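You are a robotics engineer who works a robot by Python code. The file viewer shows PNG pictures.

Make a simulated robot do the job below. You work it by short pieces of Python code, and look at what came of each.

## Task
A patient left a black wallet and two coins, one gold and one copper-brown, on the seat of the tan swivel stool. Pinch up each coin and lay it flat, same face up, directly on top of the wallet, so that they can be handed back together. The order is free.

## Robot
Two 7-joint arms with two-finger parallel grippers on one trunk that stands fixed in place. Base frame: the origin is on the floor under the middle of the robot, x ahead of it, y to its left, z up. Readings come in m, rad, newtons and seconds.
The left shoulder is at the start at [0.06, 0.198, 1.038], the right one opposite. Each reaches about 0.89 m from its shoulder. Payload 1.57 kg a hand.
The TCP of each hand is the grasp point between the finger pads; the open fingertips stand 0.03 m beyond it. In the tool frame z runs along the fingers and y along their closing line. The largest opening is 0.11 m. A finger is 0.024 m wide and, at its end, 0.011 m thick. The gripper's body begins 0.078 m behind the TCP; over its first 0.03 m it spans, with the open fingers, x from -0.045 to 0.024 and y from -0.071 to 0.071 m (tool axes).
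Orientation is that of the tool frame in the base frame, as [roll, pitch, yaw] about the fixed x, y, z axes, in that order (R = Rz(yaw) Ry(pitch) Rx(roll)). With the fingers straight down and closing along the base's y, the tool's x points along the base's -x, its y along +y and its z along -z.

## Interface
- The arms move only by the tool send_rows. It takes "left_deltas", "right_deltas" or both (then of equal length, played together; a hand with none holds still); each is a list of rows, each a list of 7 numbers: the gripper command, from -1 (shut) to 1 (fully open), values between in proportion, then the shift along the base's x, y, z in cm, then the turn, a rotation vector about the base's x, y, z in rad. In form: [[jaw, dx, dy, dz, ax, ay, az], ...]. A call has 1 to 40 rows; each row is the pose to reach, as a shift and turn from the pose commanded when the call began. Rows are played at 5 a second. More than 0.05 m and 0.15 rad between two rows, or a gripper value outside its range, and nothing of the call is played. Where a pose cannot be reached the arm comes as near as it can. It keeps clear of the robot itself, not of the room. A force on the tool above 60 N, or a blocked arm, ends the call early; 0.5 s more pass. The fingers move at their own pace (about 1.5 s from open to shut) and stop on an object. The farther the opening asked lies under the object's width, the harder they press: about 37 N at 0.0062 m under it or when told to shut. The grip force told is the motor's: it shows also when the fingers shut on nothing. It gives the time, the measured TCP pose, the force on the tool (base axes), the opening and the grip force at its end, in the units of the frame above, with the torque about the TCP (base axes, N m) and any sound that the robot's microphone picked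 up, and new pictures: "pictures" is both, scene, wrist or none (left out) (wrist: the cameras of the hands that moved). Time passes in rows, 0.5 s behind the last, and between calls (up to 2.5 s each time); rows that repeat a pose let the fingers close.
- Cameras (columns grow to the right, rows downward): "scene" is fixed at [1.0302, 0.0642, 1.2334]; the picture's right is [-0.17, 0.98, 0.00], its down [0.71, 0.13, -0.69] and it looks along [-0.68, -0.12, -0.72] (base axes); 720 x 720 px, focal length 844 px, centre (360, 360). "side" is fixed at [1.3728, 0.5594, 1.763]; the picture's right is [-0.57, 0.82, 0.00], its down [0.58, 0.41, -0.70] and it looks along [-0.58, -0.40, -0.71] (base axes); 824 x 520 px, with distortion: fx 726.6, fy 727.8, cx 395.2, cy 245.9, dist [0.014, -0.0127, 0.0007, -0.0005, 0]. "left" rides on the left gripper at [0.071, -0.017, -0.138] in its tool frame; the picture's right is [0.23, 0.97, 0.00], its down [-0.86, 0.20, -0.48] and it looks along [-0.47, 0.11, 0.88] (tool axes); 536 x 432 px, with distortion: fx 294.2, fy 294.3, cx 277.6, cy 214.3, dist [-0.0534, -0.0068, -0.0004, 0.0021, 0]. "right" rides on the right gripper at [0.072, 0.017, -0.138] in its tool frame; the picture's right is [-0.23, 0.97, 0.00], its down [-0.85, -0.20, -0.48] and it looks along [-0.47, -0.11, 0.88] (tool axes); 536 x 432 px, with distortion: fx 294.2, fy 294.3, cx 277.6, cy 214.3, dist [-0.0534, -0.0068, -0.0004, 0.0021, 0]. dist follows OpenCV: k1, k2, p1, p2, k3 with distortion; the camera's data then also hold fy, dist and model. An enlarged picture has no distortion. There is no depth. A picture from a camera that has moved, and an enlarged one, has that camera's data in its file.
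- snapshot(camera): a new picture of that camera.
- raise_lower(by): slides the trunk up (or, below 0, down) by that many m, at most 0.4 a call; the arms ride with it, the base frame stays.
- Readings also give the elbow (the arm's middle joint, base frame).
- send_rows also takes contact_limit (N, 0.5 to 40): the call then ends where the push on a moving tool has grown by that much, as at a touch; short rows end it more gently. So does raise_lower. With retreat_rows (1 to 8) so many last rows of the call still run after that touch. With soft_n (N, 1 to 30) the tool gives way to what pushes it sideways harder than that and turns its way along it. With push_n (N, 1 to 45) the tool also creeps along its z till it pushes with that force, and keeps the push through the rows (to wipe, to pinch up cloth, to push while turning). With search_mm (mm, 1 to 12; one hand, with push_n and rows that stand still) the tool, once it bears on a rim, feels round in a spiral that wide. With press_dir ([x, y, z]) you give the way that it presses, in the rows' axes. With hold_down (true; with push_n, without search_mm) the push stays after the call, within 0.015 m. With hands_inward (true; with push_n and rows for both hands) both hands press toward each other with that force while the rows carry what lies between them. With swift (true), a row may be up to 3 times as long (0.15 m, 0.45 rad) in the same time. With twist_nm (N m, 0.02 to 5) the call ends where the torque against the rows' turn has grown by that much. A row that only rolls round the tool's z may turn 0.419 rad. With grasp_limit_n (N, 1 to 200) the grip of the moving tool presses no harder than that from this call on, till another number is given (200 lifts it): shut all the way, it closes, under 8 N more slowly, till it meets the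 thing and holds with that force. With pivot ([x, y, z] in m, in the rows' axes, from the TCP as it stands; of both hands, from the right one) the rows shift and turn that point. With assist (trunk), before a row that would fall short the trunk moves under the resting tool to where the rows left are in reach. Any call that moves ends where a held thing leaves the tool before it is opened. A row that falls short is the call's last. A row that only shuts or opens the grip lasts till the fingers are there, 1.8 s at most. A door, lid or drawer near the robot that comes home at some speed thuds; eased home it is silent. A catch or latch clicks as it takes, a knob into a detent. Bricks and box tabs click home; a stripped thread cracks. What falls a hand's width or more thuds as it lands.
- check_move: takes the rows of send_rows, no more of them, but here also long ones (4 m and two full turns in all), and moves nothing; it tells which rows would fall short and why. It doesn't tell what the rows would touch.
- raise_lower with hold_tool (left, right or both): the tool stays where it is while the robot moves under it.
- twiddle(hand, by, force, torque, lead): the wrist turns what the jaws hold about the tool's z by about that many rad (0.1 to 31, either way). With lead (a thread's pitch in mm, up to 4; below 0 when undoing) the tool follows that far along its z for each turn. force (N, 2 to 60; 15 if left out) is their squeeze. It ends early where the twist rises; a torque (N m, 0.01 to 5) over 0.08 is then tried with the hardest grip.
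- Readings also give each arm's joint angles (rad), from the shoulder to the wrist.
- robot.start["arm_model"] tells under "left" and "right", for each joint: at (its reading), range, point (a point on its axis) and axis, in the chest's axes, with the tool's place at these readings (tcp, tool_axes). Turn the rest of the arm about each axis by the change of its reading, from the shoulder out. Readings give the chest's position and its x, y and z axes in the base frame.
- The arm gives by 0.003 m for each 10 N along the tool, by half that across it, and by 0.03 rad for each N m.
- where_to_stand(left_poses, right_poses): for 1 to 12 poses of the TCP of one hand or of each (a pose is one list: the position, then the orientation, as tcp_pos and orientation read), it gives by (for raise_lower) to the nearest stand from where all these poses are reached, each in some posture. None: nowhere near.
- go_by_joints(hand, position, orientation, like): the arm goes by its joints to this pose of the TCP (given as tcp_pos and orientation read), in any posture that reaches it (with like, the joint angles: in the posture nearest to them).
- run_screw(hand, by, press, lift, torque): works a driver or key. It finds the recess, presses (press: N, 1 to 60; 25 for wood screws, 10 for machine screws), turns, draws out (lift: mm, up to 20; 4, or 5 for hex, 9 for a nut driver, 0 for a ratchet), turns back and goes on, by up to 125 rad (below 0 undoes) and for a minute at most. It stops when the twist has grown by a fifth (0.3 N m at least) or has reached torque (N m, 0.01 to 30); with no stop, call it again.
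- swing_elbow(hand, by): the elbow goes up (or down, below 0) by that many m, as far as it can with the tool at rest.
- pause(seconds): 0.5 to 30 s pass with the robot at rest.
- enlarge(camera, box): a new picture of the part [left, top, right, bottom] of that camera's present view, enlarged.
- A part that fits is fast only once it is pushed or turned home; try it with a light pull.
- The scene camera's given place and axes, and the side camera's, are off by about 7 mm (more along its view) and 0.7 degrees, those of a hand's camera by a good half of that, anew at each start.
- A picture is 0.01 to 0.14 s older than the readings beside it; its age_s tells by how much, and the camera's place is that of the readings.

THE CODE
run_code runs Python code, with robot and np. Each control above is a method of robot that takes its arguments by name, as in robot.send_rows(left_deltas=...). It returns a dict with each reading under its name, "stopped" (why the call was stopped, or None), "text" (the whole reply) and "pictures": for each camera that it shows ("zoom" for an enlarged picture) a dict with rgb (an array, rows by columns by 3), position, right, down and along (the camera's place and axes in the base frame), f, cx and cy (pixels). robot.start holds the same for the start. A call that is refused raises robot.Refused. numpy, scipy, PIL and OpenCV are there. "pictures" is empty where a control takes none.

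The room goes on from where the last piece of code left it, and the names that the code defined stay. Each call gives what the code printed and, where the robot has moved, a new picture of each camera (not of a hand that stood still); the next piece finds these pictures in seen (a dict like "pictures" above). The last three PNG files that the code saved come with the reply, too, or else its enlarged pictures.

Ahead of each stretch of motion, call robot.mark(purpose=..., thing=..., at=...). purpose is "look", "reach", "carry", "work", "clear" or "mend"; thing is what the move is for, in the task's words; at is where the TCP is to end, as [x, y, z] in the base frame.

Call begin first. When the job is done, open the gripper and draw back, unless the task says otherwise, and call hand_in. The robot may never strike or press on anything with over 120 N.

Request:
begin()

```text
The code runs in /workdir/runs/start0.
t: 0.0
left_tcp_pos: [0.5657, 0.1802, 0.8634]
left_orientation: [-3.141, 0.002, -3.139]
left_ft_force: [0.7, 0.1, 0.9]
left_moment: [0.01, 0.0, 0.01]
left_grip_width: 0.1096
left_gripper_force: 0.1
left_joint angles: [-0.089, 0.635, -0.01, 1.56, -0.407, 1.012, 0.311]
left_elbow: [0.2703, 0.2604, 1.2566]
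right_tcp_pos: [0.5166, -0.2571, 0.8612]
right_orientation: [-3.14, -0.002, -3.141]
right_ft_force: [-0.2, -1.4, 0.0]
right_moment: [0.03, 0.01, 0.02]
right_grip_width: 0.1101
right_gripper_force: 0.0
right_joint angles: [0.11, 0.456, 0.047, 1.773, -0.464, 0.941, 0.213]
right_elbow: [0.2285, -0.3033, 1.2761]
trunk travel left (down, up): [-0.486, 0.104]
chest position: [0.0033, -0.0003, 1.0376]
chest axes: [[1.0, 0.0004, -0.0021], [-0.0004, 1.0, 0.0002], [0.0021, -0.0002, 1.0]]
at 0 s; pictures: scene, right, left, side
```

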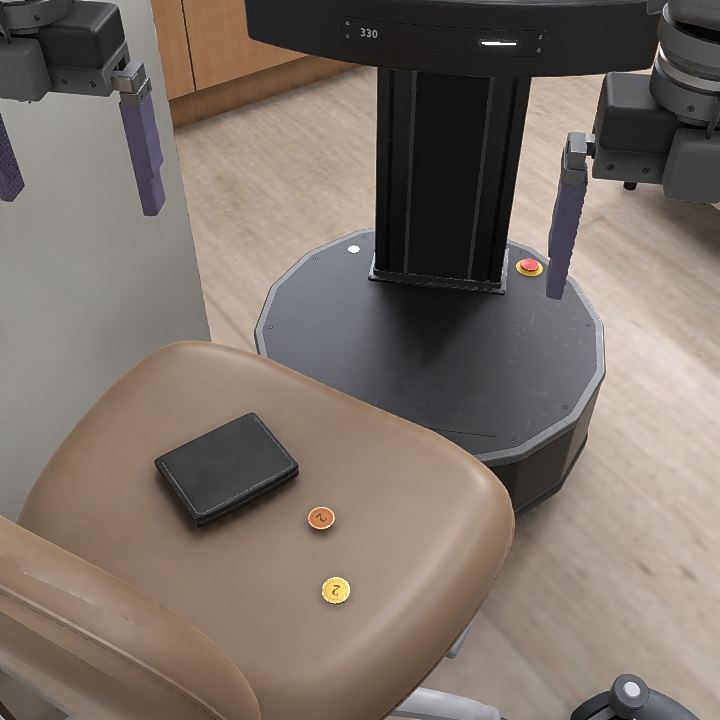

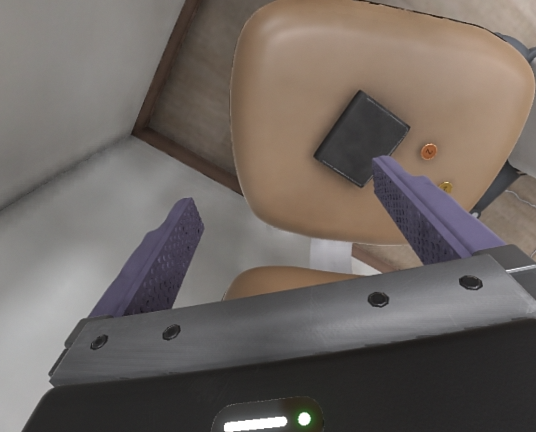

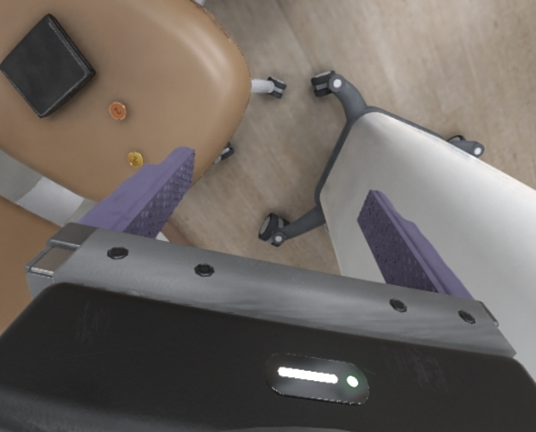

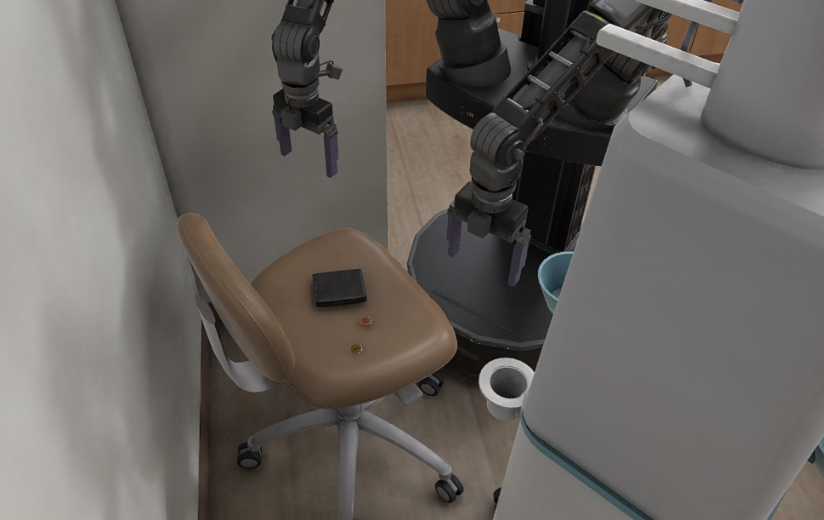

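```python
import numpy as np, cv2
from PIL import Image
S=robot.start
print(S.keys())
for k,p in S['pictures'].items():
    print(k,{a:(b if a!='rgb' else b.shape) for a,b in p.items()})
print(S['arm_model'])
z1=robot.enlarge(camera='scene',box=[270,480,400,620])
z2=robot.enlarge(camera='scene',box=[130,380,330,560])
z3=robot.enlarge(camera='side',box=[290,250,410,370])
for z in (z1,z2,z3):
    print(z['text']); print({a:(b if a!='rgb' else b.shape) for a,b in z['pictures']['zoom'].items()})
```

```text
dict_keys(['stopped', 'text', 't', 'left_tcp_pos', 'left_orientation', 'left_ft_force', 'left_moment', 'left_grip_width', 'left_gripper_force', 'left_joint angles', 'left_elbow', 'right_tcp_pos', 'right_orientation', 'right_ft_force', 'right_moment', 'right_grip_width', 'right_gripper_force', 'right_joint angles', 'right_elbow', 'trunk travel left (down, up)', 'chest position', 'chest axes', 'pictures', 'arm_model'])
scene {'position': array([1.0302, 0.0642, 1.2334]), 'right': array([-0.1745,  0.9847,  0.    ]), 'down': array([ 0.7099,  0.1258, -0.693 ]), 'along': array([-0.6824, -0.1209, -0.7209]), 'f': 843.7, 'cx': 360.0, 'cy': 360.0, 'age_s': 0.069, 'rgb': (720, 720, 3)}
right {'position': array([ 0.4458, -0.2408,  1.0006]), 'right': array([ 2.277e-01,  9.737e-01, -3.000e-04]), 'down': array([ 0.8553, -0.1998,  0.4779]), 'along': array([ 0.4653, -0.1091, -0.8785]), 'f': 294.2, 'cx': 277.6, 'cy': 214.3, 'fy': 294.3, 'dist': array([-0.0534, -0.0068, -0.0004,  0.0021,  0.    ]), 'model': 'radial', 'age_s': 0.03, 'rgb': (432, 536, 3)}
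left {'position': array([0.4943, 0.1647, 1.0025]), 'right': array([-2.293e-01,  9.734e-01,  1.000e-04]), 'down': array([0.855 , 0.2013, 0.478 ]), 'along': array([ 0.4652,  0.1097, -0.8783]), 'f': 294.2, 'cx': 277.6, 'cy': 214.3, 'fy': 294.3, 'dist': array([-0.0534, -0.0068, -0.0004,  0.0021,  0.    ]), 'model': 'radial', 'age_s': 0.033, 'rgb': (432, 536, 3)}
side {'position': array([1.3728, 0.5594, 1.763 ]), 'right': array([-0.5736,  0.8192,  0.    ]), 'down': array([ 0.581 ,  0.4068, -0.7049]), 'along': array([-0.5774, -0.4043, -0.7093]), 'f': 726.6, 'cx': 395.2, 'cy': 245.9, 'fy': 727.8, 'dist': array([ 0.014 , -0.0127,  0.0007, -0.0005,  0.    ]), 'model': 'radial', 'age_s': 0.051, 'rgb': (520, 824, 3)}
{'left': {'at': [-0.08919, 0.63478, -0.01082, 1.56102, -0.40736, 1.01194, 0.31032], 'range': [[-2.25147, 2.25147], [-1.46608, 2.05949], [-2.56563, 2.56563], [0.03491, 2.56563], [-2.86234, 2.86234], [-1.41372, 1.41372], [-3.00197, 3.00197]], 'point': [[0.0581, 0.1437, -0.1502], [0.0578, 0.1987, 0.0003], [0.1123, 0.2196, 0.072], [0.2683, 0.259, 0.22], [0.376, 0.2396, 0.1917], [0.5605, 0.1807, 0.0717], [0.5608, 0.1807, 0.0017]], 'axis': [[-0.002, 0.3431, 0.9393], [0.0898, 0.9356, -0.3416], [-0.589, -0.2266, -0.7757], [0.0812, 0.9384, -0.3358], [-0.8098, 0.2585, 0.5267], [0.3048, 0.9524, 0.0011], [-0.0042, 0.0002, 1.0]], 'slides': [False, False, False, False, False, False, False], 'tcp': [0.5615, 0.1807, -0.1713], 'tool_axes': [[-1.0, -0.0007, -0.0042], [-0.0007, 1.0, -0.0002], [0.0042, -0.0002, -1.0]]}, 'right': {'at': [0.10961, 0.45588, 0.0473, 1.77325, -0.46373, 0.94108, 0.21363], 'range': [[-2.25147, 2.25147], [-1.46608, 2.05949], [-2.56563, 2.56563], [0.03491, 2.56563], [-2.86234, 2.86234], [-1.41372, 1.41372], [-3.00197, 3.00197]], 'point': [[0.0581, -0.1433, -0.1502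], [0.0578, -0.1982, 0.0004], [0.0981, -0.2308, 0.0769], [0.2245, -0.3032, 0.2399], [0.3312, -0.2965, 0.2032], [0.5116, -0.2574, 0.0696], [0.5118, -0.2575, -0.0004]], 'axis': [[0.002, 0.3427, -0.9395], [0.1086, 0.9338, 0.3409], [0.4359, -0.3529, 0.8279], [0.0663, 0.93, 0.3615], [0.7916, 0.1715, -0.5865], [-0.2124, 0.9772, -0.0009], [0.0032, -0.0002, -1.0]], 'slides': [False, False, False, False, False, False, False], 'tcp': [0.5124, -0.2575, -0.1734], 'tool_axes': [[-1.0, -0.0004, -0.0032], [-0.0004, 1.0, -0.0002], [0.0032, -0.0002, -1.0]]}}
5.14 times; it has an f, cx and cy of its own
{'position': array([1.0302, 0.0642, 1.2334]), 'right': array([-0.1745,  0.9847,  0.    ]), 'down': array([ 0.7099,  0.1258, -0.693 ]), 'along': array([-0.6824, -0.1209, -0.7209]), 'f': 4339.2, 'cx': 488.6, 'cy': -617.1, 'age_s': 0.069, 'rgb': (720, 720, 3)}
3.60 times; it has an f, cx and cy of its own
{'position': array([1.0302, 0.0642, 1.2334]), 'right': array([-0.1745,  0.9847,  0.    ]), 'down': array([ 0.7099,  0.1258, -0.693 ]), 'along': array([-0.6824, -0.1209, -0.7209]), 'f': 3037.4, 'cx': 828.0, 'cy': -36.0, 'age_s': 0.069, 'rgb': (720, 720, 3)}
4.32 times; it has an f, cx and cy of its own
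{'position': array([1.3728, 0.5594, 1.763 ]), 'right': array([-0.5736,  0.8192,  0.    ]), 'down': array([ 0.581 ,  0.4068, -0.7049]), 'along': array([-0.5774, -0.4043, -0.7093]), 'f': 3140.9, 'cx': 607.3, 'cy': -17.7, 'age_s': 0.051, 'rgb': (517, 824, 3)}
at 0 s; pictures: 002_zoom.png, 003_zoom.png, 004_zoom.png
```

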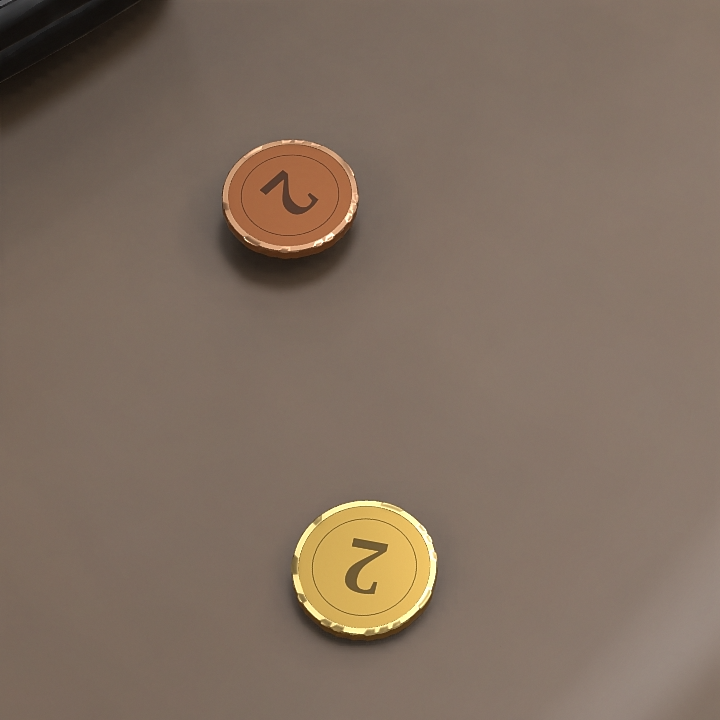

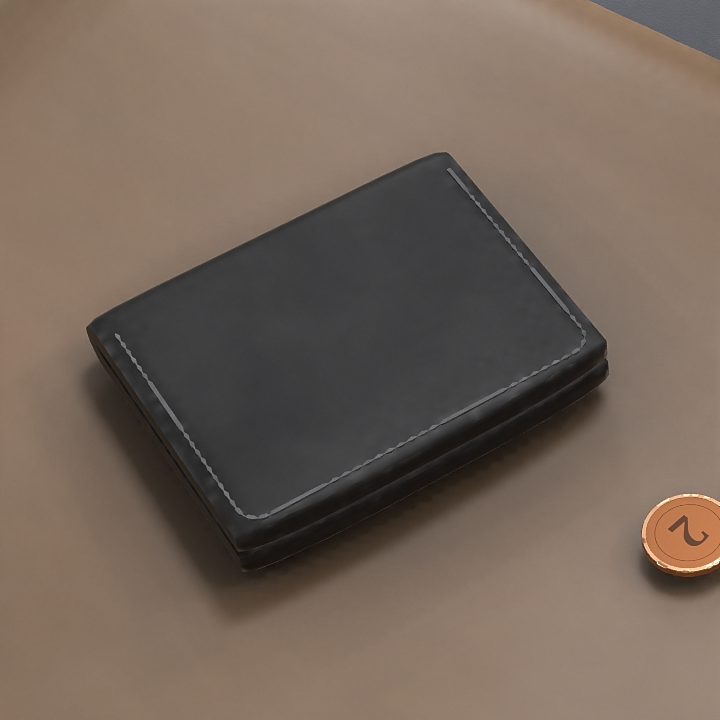

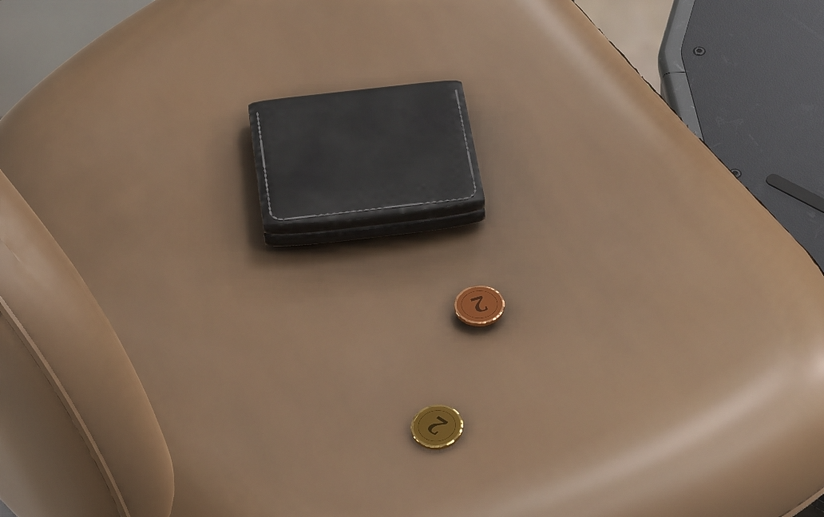

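```python
z4=robot.enlarge(camera='left',box=[0,0,180,180])
z5=robot.enlarge(camera='right',box=[300,70,470,210])
for z in (z4,z5):
    print(z['text']); print({a:(b if a!='rgb' else b.shape) for a,b in z['pictures']['zoom'].items()})
```

```text
2.06 times; it has an f, cx and cy of its own
{'position': array([0.4943, 0.1647, 1.0025]), 'right': array([-2.293e-01,  9.734e-01,  1.000e-04]), 'down': array([0.855 , 0.2013, 0.478 ]), 'along': array([ 0.4652,  0.1097, -0.8783]), 'f': 605.2, 'cx': 667.1, 'cy': 504.9, 'age_s': 0.033, 'rgb': (434, 536, 3)}
2.98 times; it has an f, cx and cy of its own
{'position': array([ 0.4458, -0.2408,  1.0006]), 'right': array([ 2.277e-01,  9.737e-01, -3.000e-04]), 'down': array([ 0.8553, -0.1998,  0.4779]), 'along': array([ 0.4653, -0.1091, -0.8785]), 'f': 876.4, 'cx': -63.0, 'cy': 446.7, 'age_s': 0.03, 'rgb': (434, 536, 3)}
at 0 s; pictures: 005_zoom.png, 006_zoom.png
```

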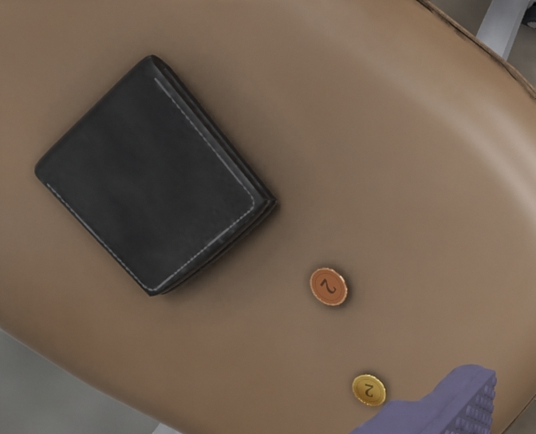

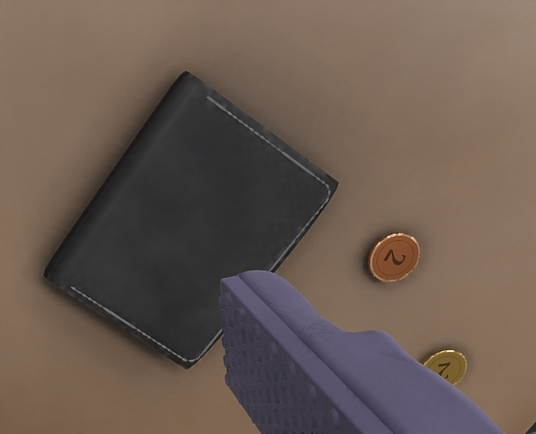

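```python
def ray(p,uv):
    u,v=uv
    if 'dist' in p:
        K=np.array([[p['f'],0,p['cx']],[0,p['fy'],p['cy']],[0,0,1]])
        x,y=cv2.undistortPoints(np.array([[[u,v]]],float),K,p['dist'])[0,0]
    else:
        x,y=(u-p['cx'])/p['f'],(v-p['cy'])/p['f']
    d=p['right']*x+p['down']*y+p['along']
    return np.array(p['position']),d/np.linalg.norm(d)
def proj(p,X):
    d=np.array(X)-p['position']
    c=np.array([d@p['right'],d@p['down'],d@p['along']])
    if 'dist' in p:
        K=np.array([[p['f'],0,p['cx']],[0,p['fy'],p['cy']],[0,0,1]])
        return cv2.projectPoints(c[None],np.zeros(3),np.zeros(3),K,p['dist'])[0][0,0]
    return np.array([p['cx']+p['f']*c[0]/c[2],p['cy']+p['f']*c[1]/c[2]])
def tri(obs,w=None):
    A=np.zeros((3,3));b=np.zeros(3);R=[ray(p,uv) for p,uv in obs]
    if w is None:w=[1]*len(R)
    for (o,d),k in zip(R,w):
        M=(np.eye(3)-np.outer(d,d))*k;A+=M;b+=M@o
    X=np.linalg.solve(A,b)
    return X,[np.round((np.eye(3)-np.outer(d,d))@(o-X)*1000,1) for o,d in R]
def onz(p,uv,z):
    o,d=ray(p,uv);return o+d*(z-o[2])/d[2]
Z=[z['pictures']['zoom'] for z in (z1,z2,z3,z4,z5)]
np.set_printoptions(precision=4,suppress=True)
w=[1/14**2,1/22**2,1/6**2,1/6**2]
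OB=dict(
cop=[(Z[0],(290,195)),(Z[2],(479.5,304.5)),(Z[3],(328,286.5)),(Z[4],(394.5,257.5))],
gold=[(Z[0],(365,567)),(Z[2],(437,426)),(Z[3],(369,390)),(Z[4],(444,371))],
wA=[(Z[1],(447,153)),(Z[2],(461,81)),(Z[3],(152,55)),(Z[4],(186,71))],
wB=[(Z[1],(605,342)),(Z[2],(482,199)),(Z[3],(267,203)),(Z[4],(339,183))],
wC=[(Z[1],(240,541)),(Z[2],(264,228)),(Z[3],(150,294)),(Z[4],(192,369))],
wD=[(Z[1],(88,328)),(Z[2],(248,104)),(Z[3],(35,171)),(Z[4],(44,275))],
sA=[(Z[1],(449,170)),(Z[2],(456,90)),(Z[3],(155,78)),(Z[4],(208,97))],
sD=[(Z[1],(117,334)),(Z[2],(257,112)),(Z[3],(48,184)),(Z[4],(71,288))])
P={}
for k,o in OB.items():
    P[k],r=tri(o,w);print(k,P[k],r)
for k,dpx in (('cop',136),('gold',145)):
    print(k,dpx/Z[0]['f']*((P[k]-Z[0]['position'])@Z[0]['along']))
```

```text
cop [ 0.6156 -0.0463  0.5708] [array([-5.2,  0.1,  3.3]), array([ 1.9,  1. , -1.7]), array([-3.7,  1.4, -1.7]), array([ 4.6, -1.4,  1.2])]
gold [ 0.6847 -0.0196  0.5702] [array([-5.5,  0.7,  2.8]), array([ 2.4,  1.1, -1.9]), array([-3.9,  1.4, -2.3]), array([ 4.8, -1.6,  1.9])]
wA [ 0.5061 -0.1395  0.5732] [array([-5.2,  0.6,  4. ]), array([ 0.4, -0.1, -0.2]), array([-3.2,  1.3, -1. ]), array([ 4.1, -1.4,  0.3])]
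wB [ 0.5695 -0.0768  0.5817] [array([-5.5, -1.4,  4.3]), array([ 1.4, -1.3, -0.3]), array([-3.2,  1.7, -1.5]), array([ 4.1, -1.3,  0.7])]
wC [ 0.6446 -0.1538  0.5862] [array([-3.3,  0.3,  1.9]), array([ 4.1,  0.3, -2.7]), array([-4.8,  1. , -2.4]), array([ 5.1, -1.1,  2.3])]
wD [ 0.5841 -0.218   0.5762] [array([-5.2,  1. ,  3.2]), array([ 0.2,  0.2, -0.3]), array([-2.5,  1.3, -1.6]), array([ 3.5, -1.5,  1.1])]
sA [ 0.5175 -0.1334  0.582 ] [array([-4.1, -0.8,  3.5]), array([ 1.4,  0.1, -1.1]), array([-3.7,  1.3, -1.1]), array([ 4.4, -1.1,  0.5])]
sD [ 0.5898 -0.2064  0.5833] [array([-5.4,  0.7,  3.4]), array([ 0.6,  0.3, -0.6]), array([-3.8,  1.5, -2.1]), array([ 4.7, -1.7,  1.6])]
cop 0.024255566661856506
gold 0.024193148583260823
at 0 s; pictures: none, as the robot has not moved
```

```python
from scipy.spatial.transform import Rotation as Rot
R0=np.diag([-1.,1,-1])
def Rt(yaw=0,lean=0,side=0):
    # lean>0: fingers point outward (+x before yaw)
    return Rot.from_euler('z',yaw,degrees=True).as_matrix()@Rot.from_euler('y',-lean,degrees=True).as_matrix()@Rot.from_euler('x',side,degrees=True).as_matrix()@R0
def rpy(R): return Rot.from_matrix(R).as_euler('xyz')
def pose(tip,R): 
    return [float(a) for a in list(np.array(tip)-0.03*R[:,2])+list(rpy(R))]
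for name in ('cop','gold'):
  for lean in (0,3,6,10,15):
    for hand in ('right','left'):
        try:
            r=robot.where_to_stand(**{hand+'_poses':[pose(P[name]-[0,0,0.003],Rt(15 if hand=='right' else -20,lean))]})
            print(name,lean,hand,r['text'])
        except Exception as e: print(e)
a=robot.enlarge(camera='scene',box=[510,180,630,310])
b=robot.enlarge(camera='scene',box=[90,100,210,230])
c=robot.enlarge(camera='side',box=[420,190,560,300])
```

```text
cop 0 right by: -0.2
cop 0 left by: -0.2
cop 3 right by: -0.2
cop 3 left by: -0.2
cop 6 right by: -0.2
cop 6 left by: -0.2
cop 10 right by: -0.2
cop 10 left by: -0.2
cop 15 right by: -0.1
cop 15 left by: -0.2
gold 0 right by: None
gold 0 left by: None
gold 3 right by: None
gold 3 left by: None
gold 6 right by: None
gold 6 left by: None
gold 10 right by: -0.2
gold 10 left by: -0.2
gold 15 right by: -0.2
gold 15 left by: -0.2
at 0 s; pictures: scene, side, 027_zoom.png, 028_zoom.png, 029_zoom.png
```

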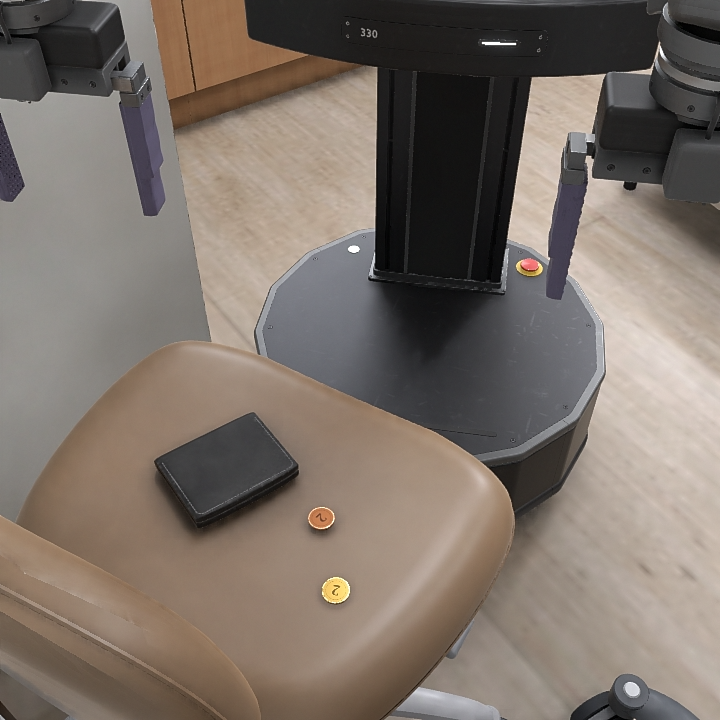

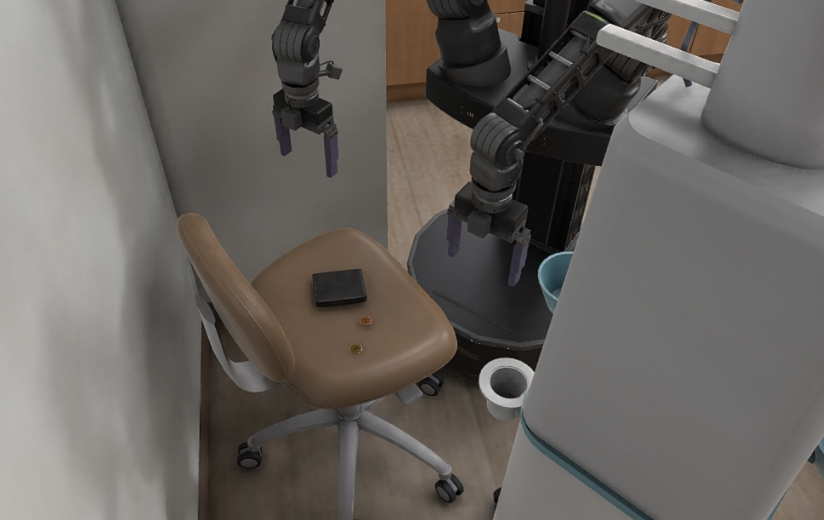

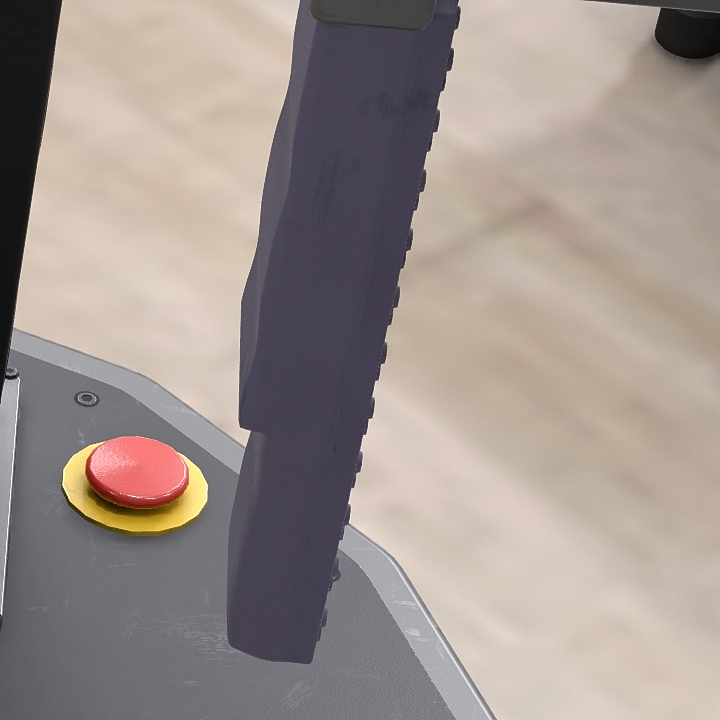

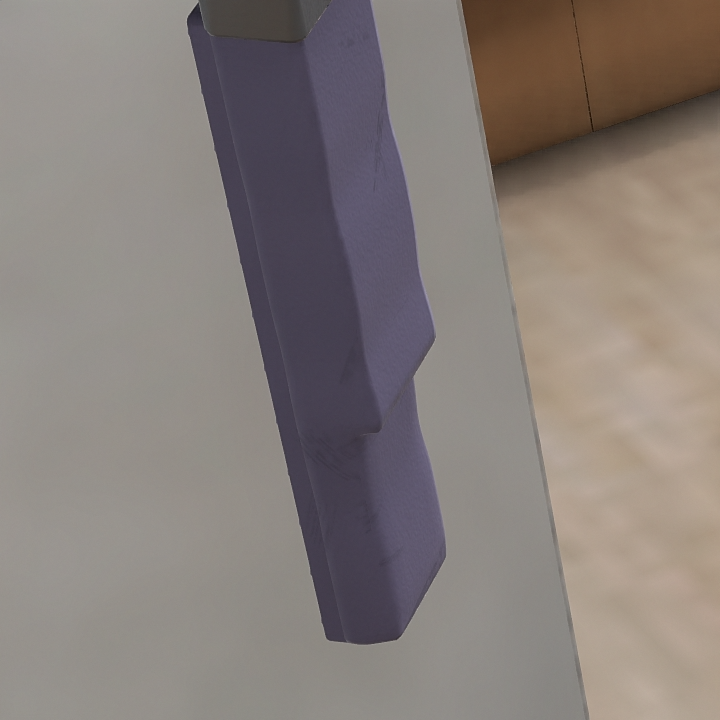

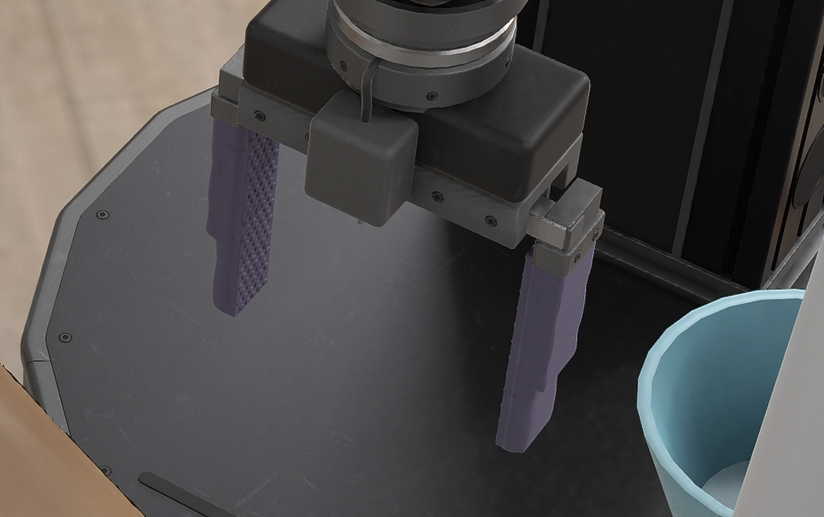

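```python
from scipy.optimize import least_squares
AM=S['arm_model']['right']
def fk(q):
    R=np.eye(3);t=np.zeros(3);pts=[]
    for i in range(7):
        p=np.array(AM['point'][i]);a=np.array(AM['axis'][i]);a/=np.linalg.norm(a)
        pts.append(R@p+t)
        Ri=Rot.from_rotvec(a*(q[i]-AM['at'][i])).as_matrix()
        t=t+R@(p-Ri@p);R=R@Ri
    return R@np.array(AM['tcp'])+t,R@np.array(AM['tool_axes']).T,pts
rng=np.array(AM['range'])
def ik(pos,R,by):
    c=np.array(S['chest position'])+[0,0,by]
    def f(q):
        p,Rq,_=fk(q)
        return np.r_[(p+c-pos)*100,Rot.from_matrix(Rq@R.T).as_rotvec()*30,0.01*(q-np.array(AM['at']))]
    s=least_squares(f,AM['at'],bounds=(rng[:,0],rng[:,1]))
    return s.x,np.linalg.norm(s.fun[:6]),fk(s.x)[2][3]+c
for by in (-0.12,-0.15,-0.18,-0.21):
    for nm,tip,lean in (('gold',P['gold']+[.005,0,-.003],6),('gold',P['gold']+[.005,0,-.003],8),('cop',P['cop']-[0,0,.003],0),('wal',np.array([.576,-.147,.585]),0)):
        R=Rt(14,lean);q,e,el=ik(tip-0.03*R[:,2],R,by);print(by,nm,lean,q.round(2),round(e,3),el.round(2))
for lean in (7,8,9):
    print(lean,robot.where_to_stand(right_poses=[pose(P['gold']+[.005,0,-0.003],Rt(14,lean))])['text'])
zc=robot.enlarge(camera='scene',box=[261,458,381,578])['pictures']['zoom']
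zg=robot.enlarge(camera='scene',box=[276,530,396,650])['pictures']['zoom']
im=np.hstack([cv2.resize(z['rgb'][260:460,260:460],None,fx=4,fy=4,interpolation=cv2.INTER_CUBIC) for z in (zc,zg)])
Image.fromarray(im).save('coins.png')
bk=robot.enlarge(camera='side',box=[160,190,470,420])['pictures']['zoom']
Image.fromarray(bk['rgb']).save('back.png')
```

```text
-0.12 gold 6 [-0.19  1.43  0.08  0.68 -0.49  1.05  0.19] 0.0 [ 0.36 -0.14  0.95]
-0.12 gold 8 [-0.19  1.38  0.08  0.8  -0.51  0.96  0.23] 0.0 [ 0.36 -0.15  0.96]
-0.12 cop 0 [-0.16  1.19  0.08  1.14 -0.52  0.95  0.29] 0.0 [ 0.36 -0.18  1.01]
-0.12 wal 0 [-0.01  0.93  0.06  1.5  -0.56  0.82  0.21] 0.0 [ 0.33 -0.25  1.07]
-0.15 gold 6 [-0.2   1.37  0.09  0.72 -0.49  1.08  0.2 ] 0.0 [ 0.36 -0.15  0.94]
-0.15 gold 8 [-0.2   1.31  0.09  0.83 -0.51  0.99  0.23] 0.0 [ 0.36 -0.15  0.95]
-0.15 cop 0 [-0.17  1.13  0.09  1.16 -0.51  0.99  0.28] 0.0 [ 0.35 -0.18  1.  ]
-0.15 wal 0 [-0.02  0.87  0.07  1.51 -0.54  0.87  0.2 ] 0.0 [ 0.32 -0.25  1.05]
-0.18 gold 6 [-0.21  1.31  0.1   0.74 -0.48  1.12  0.2 ] 0.0 [ 0.36 -0.15  0.92]
-0.18 gold 8 [-0.21  1.26  0.09  0.85 -0.5   1.03  0.23] 0.0 [ 0.36 -0.16  0.94]
-0.18 cop 0 [-0.19  1.08  0.1   1.18 -0.5   1.04  0.28] 0.0 [ 0.34 -0.18  0.98]
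-0.18 wal 0 [-0.03  0.82  0.09  1.51 -0.53  0.92  0.19] 0.0 [ 0.31 -0.25  1.04]
-0.21 gold 6 [-0.23  1.26  0.1   0.75 -0.48  1.16  0.2 ] 0.0 [ 0.36 -0.15  0.91]
-0.21 gold 8 [-0.22  1.21  0.1   0.85 -0.49  1.08  0.23] 0.0 [ 0.35 -0.16  0.92]
-0.21 cop 0 [-0.2   1.03  0.11  1.18 -0.49  1.09  0.28] 0.0 [ 0.34 -0.19  0.97]
-0.21 wal 0 [-0.04  0.76  0.1   1.51 -0.51  0.98  0.18] 0.0 [ 0.3  -0.25  1.02]
7 by: None
8 by: None
9 by: -0.2
at 0 s; pictures: scene, side, coins.png, back.png
```

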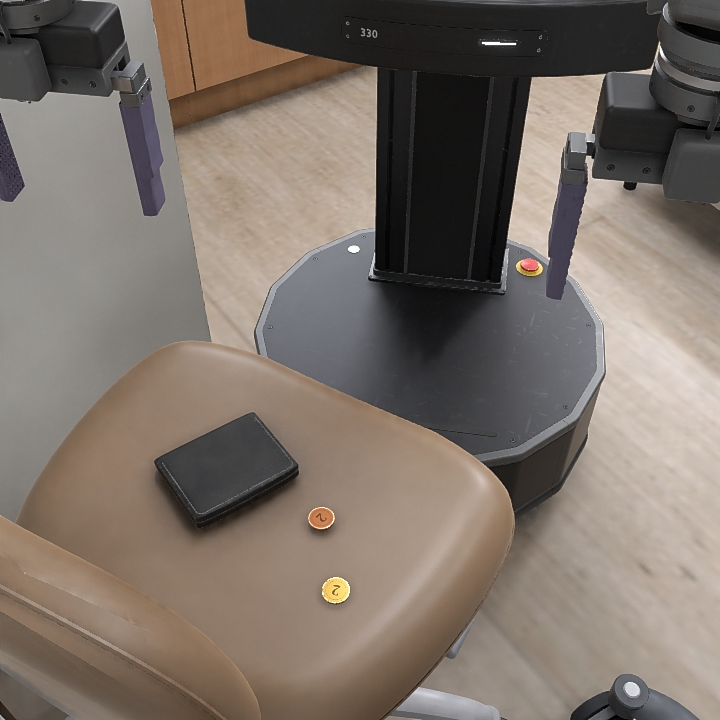

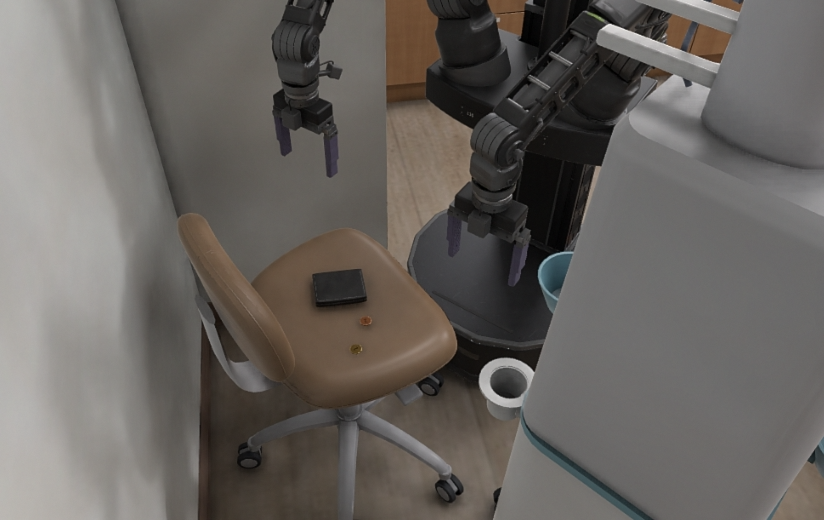

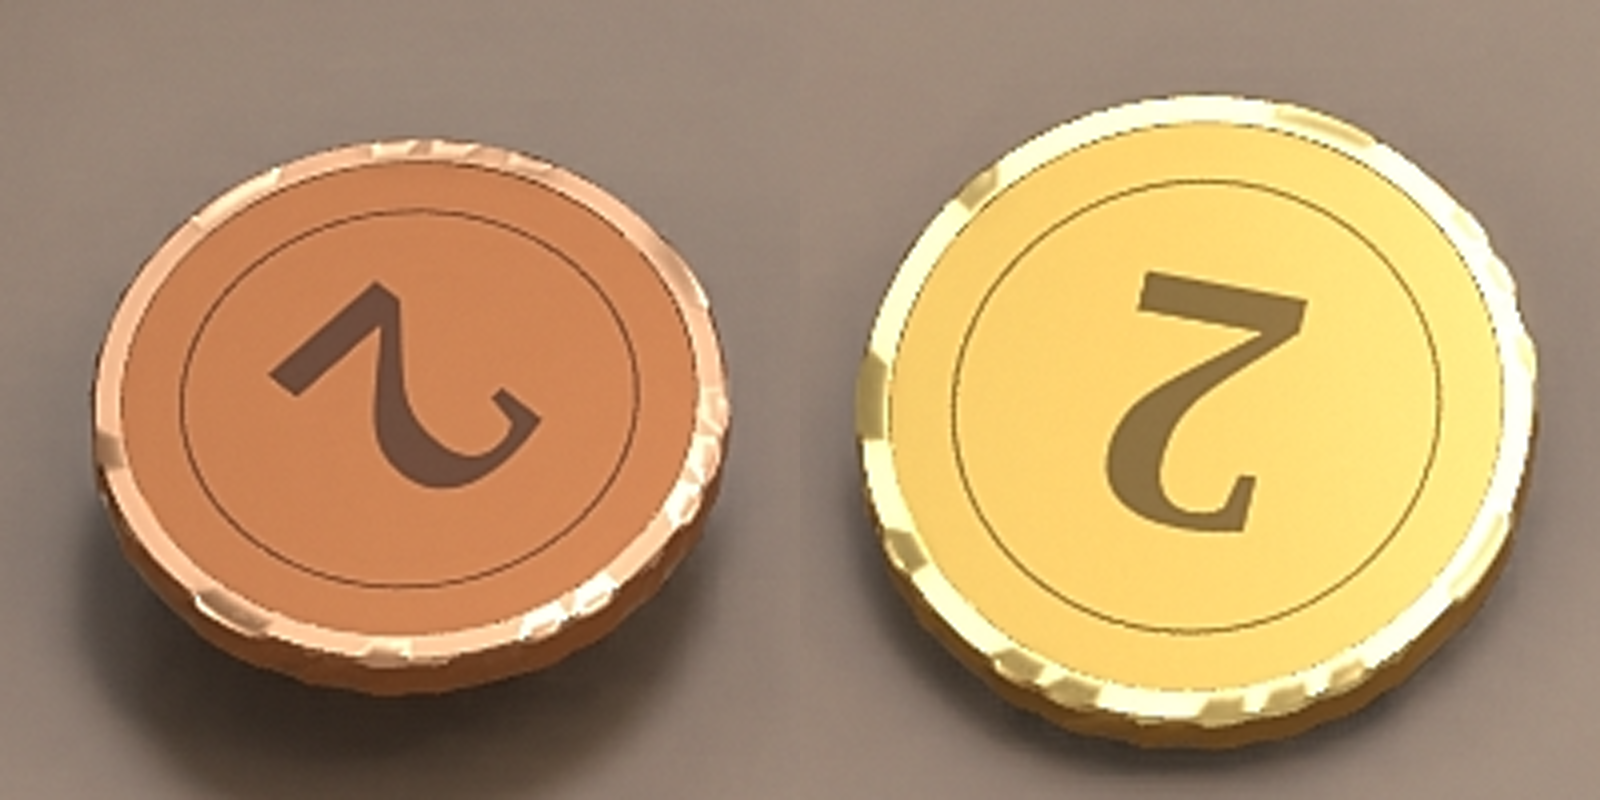

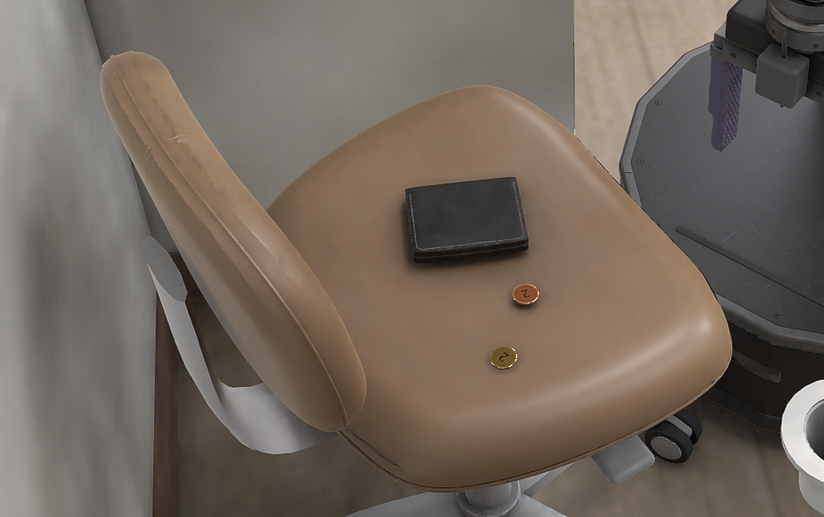

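```python
from scipy.ndimage import map_coordinates, gaussian_filter
def ringpts(p,c,a,b,wid=4,n=120):
    g=gaussian_filter(p['rgb'].astype(float).mean(2),0.6)
    out=[]
    for t in np.linspace(0,2*np.pi,n,endpoint=False):
        d=np.array([a*np.cos(t),b*np.sin(t)]);L=np.linalg.norm(d);d/=L
        rs=np.linspace(L-wid,L+wid,81)
        v=map_coordinates(g,[c[1]+rs*d[1],c[0]+rs*d[0]],order=3)
        out.append(np.array(c)+d*rs[v.argmin()])
    return np.array(out)+0.5
def fitcirc(p,pts,X0,n0=(0,0)):
    R=[ray(p,uv) for uv in pts];o=R[0][0];D=np.array([r[1] for r in R])
    def f(x):
        c=np.array([x[0],x[1],X0[2]]);n=np.array([x[2],x[3],1]);
        X=o+D*(((c-o)@n)/(D@n))[:,None]
        return (np.linalg.norm(X-c,axis=1)-x[4])*1000
    s=least_squares(f,[*onz(p,pts.mean(0),X0[2])[:2],*n0,0.0087],loss='soft_l1',f_scale=0.05,x_scale=[.001,.001,.05,.05,.001])
    return s.x,np.std(s.fun)
pc=ringpts(zc,(260+410/4-.5,260+398/4-.5),57,47);pg=ringpts(zg,(260+396/4-.5,260+406/4-.5),61,56.5)
for nm,p,pts in (('cop',zc,pc),('gold',zg,pg)):
    x,e=fitcirc(p,pts,P[nm]);print(nm,x,np.degrees(np.arctan(x[2:4])),e)
zs=robot.enlarge(camera='side',box=[293,292,430,378])['pictures']['zoom']
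print(zs['f'],zs['cx'],zs['cy'])
for nm,uv,ab in (('cop',(479.5,304.5),(25,19)),('gold',(437,426),(26,21.5))):
    o,d=ray(Z[2],uv);c=proj(zs,o+d)
    pts=ringpts(zs,c,*ab,wid=2.5)
    x,e=fitcirc(zs,pts,P[nm]);print(nm,c,x,np.degrees(np.arctan(x[2:4])),e)
Image.fromarray(cv2.resize(zs['rgb'][110:410,280:540],None,fx=3,fy=3,interpolation=cv2.INTER_CUBIC)).save('s.png')
```

```text
cop [ 0.6084 -0.0467 -0.0425 -0.0076  0.0088] [-2.4339 -0.437 ] 0.018165193139710472
gold [ 0.6777 -0.0194  0.0372 -0.0107  0.0087] [ 2.1288 -0.6134] 0.013597209680714763
4372.5 614.5 -276.3
cop [436.5309 172.434 ] [ 0.6187 -0.0445 -0.0417 -0.006   0.0087] [-2.388  -0.3416] 0.032732845388244065
gold [377.3559 341.5707] [ 0.6882 -0.0177  0.0359 -0.0118  0.0087] [ 2.0542 -0.676 ] 0.03152810080022843
at 0 s; pictures: s.png
```

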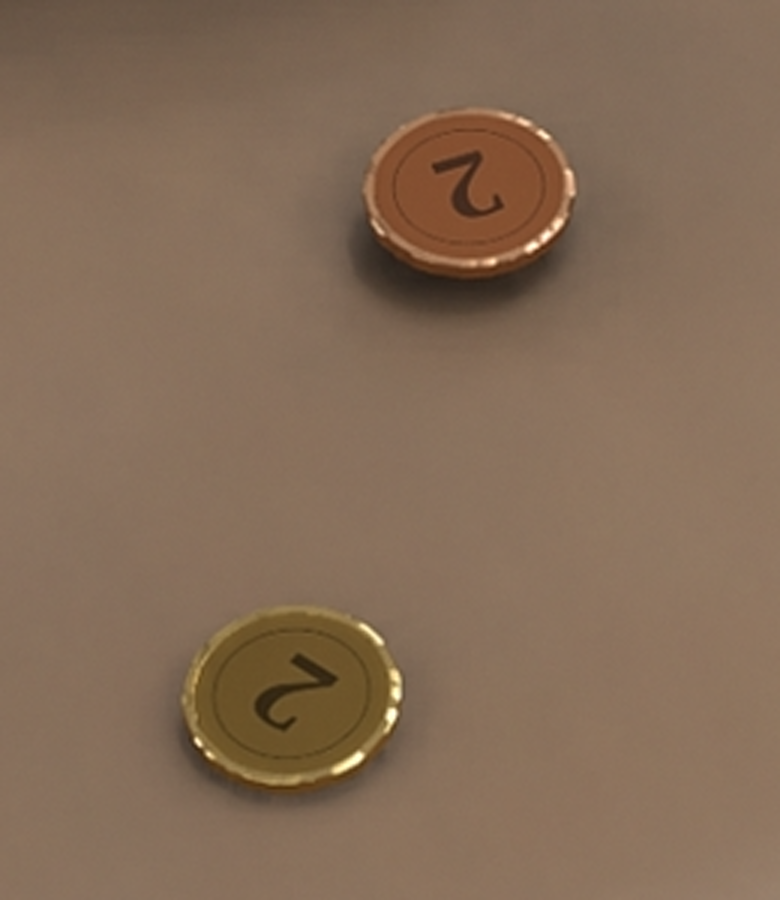

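```python
def jaw(w): return float(np.clip(w/0.055-1,-1,1))
def Rof(r): return Rot.from_euler('xyz',r['right_orientation']).as_matrix()
def tipof(r): return np.array(r['right_tcp_pos'])+0.03*Rof(r)[:,2]
def mk(r,pos,R,j0,j1,n,c1=None,c2=None):
    p0=np.array(r['right_tcp_pos']);d=np.array(pos)-p0
    rv=Rot.from_matrix(R@Rof(r).T).as_rotvec() if R is not None else np.zeros(3)
    b1=d/3 if c1 is None else np.array(c1); b2=2*d/3 if c2 is None else d+np.array(c2)
    rows=[]
    for i in range(1,n+1):
        u=i/n;s=u*u*(3-2*u)
        p=3*(1-s)**2*s*b1+3*(1-s)*s*s*b2+s**3*d
        rows.append([float(j0+(j1-j0)*min(1,u*1.4)),*map(float,p*100),*map(float,rv*s)])
    return rows
def show(r):
    print('stopped:',r['stopped'],'t',r['t'])
    for k in r:
        if k.startswith('right_') or k in('chest position','sound'): print(' ',k,r[k])
    print('  tip',tipof(r))
Rc=Rt(14,2.4)
tgt=P['cop']+[0,0,0.022]-0.03*Rc[:,2]
robot.mark(purpose='reach',thing='copper-brown coin',at=[float(a) for a in P['cop']-[0,0,.002]-0.03*Rc[:,2]])
r=robot.raise_lower(by=-0.16);show(r)
rows=mk(r,tgt,Rc,1,jaw(0.040),13,c2=[-0.01,-0.02,0.04])
c=robot.check_move(right_deltas=rows);print(c['text'])
```

```text
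stopped: None t 2.5
  right_tcp_pos [0.5144, -0.2581, 0.7024]
  right_orientation [-3.14, -0.002, -3.141]
  right_ft_force [0.1, 0.1, 0.3]
  right_moment [-0.02, 0.0, 0.01]
  right_grip_width 0.1101
  right_gripper_force 0.0
  right_joint angles [0.105, 0.456, 0.042, 1.772, -0.459, 0.942, 0.209]
  right_elbow [0.2286, -0.3037, 1.1179]
  chest position [0.0028, 0.0005, 0.878]
  tip [ 0.5143 -0.2581  0.6724]
every row is in reach
at 3 s; pictures: scene, right, left, side
```

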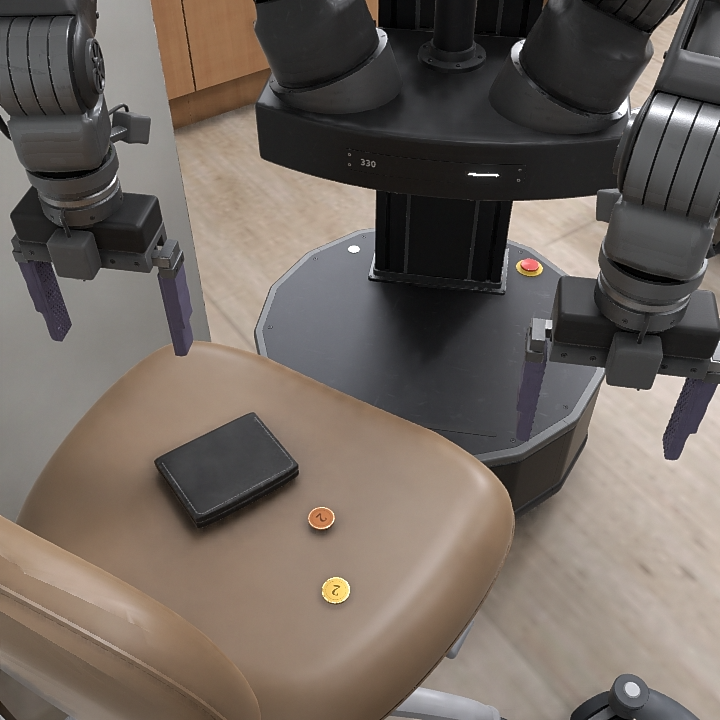

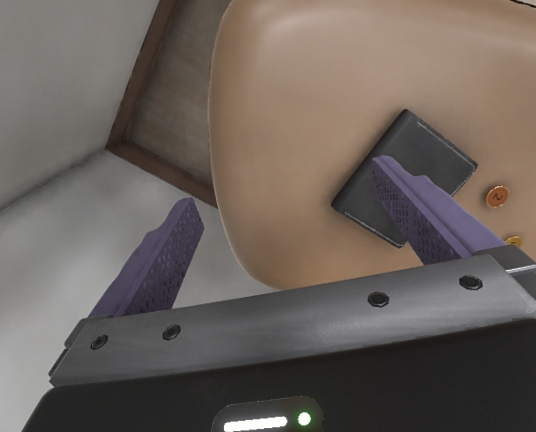

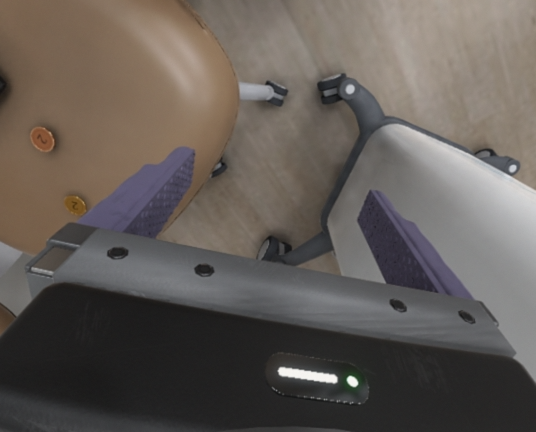

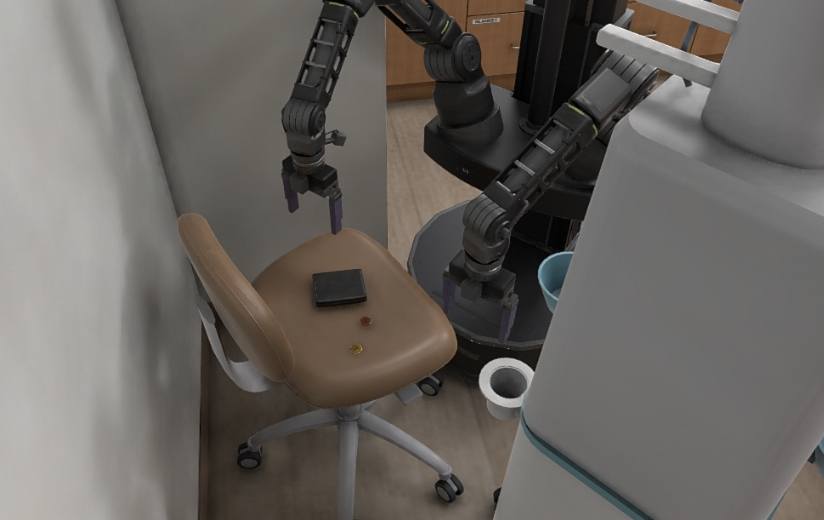

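```python
seen1=dict(seen); r1=r
zr1=robot.enlarge(camera='right',box=[320,90,536,264])['pictures']['zoom']
zl1=robot.enlarge(camera='left',box=[0,100,150,230])['pictures']['zoom']
for lean in (2,3,4,5,6,7,8,9):
    R=Rt(14,lean);t=P['gold']+[.007,0,-.002]-0.03*R[:,2]
    print(lean,robot.check_move(right_deltas=mk(r,t,R,1,0,12))['text'])
r=robot.send_rows(right_deltas=rows,pictures='both');show(r);print(tgt)
r2=r
zr2=robot.enlarge(camera='right',box=[200,120,380,265])['pictures']['zoom']
zs2=robot.enlarge(camera='scene',box=[261,438,381,558])['pictures']['zoom']
zd2=robot.enlarge(camera='side',box=[298,270,435,356])['pictures']['zoom']
```

```text
2 every row is in reach
3 every row is in reach
4 every row is in reach
5 every row is in reach
6 every row is in reach
7 every row is in reach
8 every row is in reach
9 every row is in reach
stopped: None t 6.4
  right_tcp_pos [0.6159, -0.0469, 0.6238]
  right_orientation [-3.139, 0.044, -2.9]
  right_ft_force [0.6, 0.0, -0.3]
  right_moment [-0.03, 0.0, 0.0]
  right_grip_width 0.0394
  right_gripper_force 0.0
  right_joint angles [-0.187, 1.025, 0.098, 1.257, -0.524, 0.97, 0.314]
  right_elbow [0.3377, -0.1886, 1.0162]
  chest position [0.0031, 0.001, 0.878]
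  tip [ 0.6172 -0.0467  0.5938]
[ 0.6144 -0.0466  0.6228]
at 6 s; pictures: scene, right, side, 053_zoom.png, 054_zoom.png, 055_zoom.png
```

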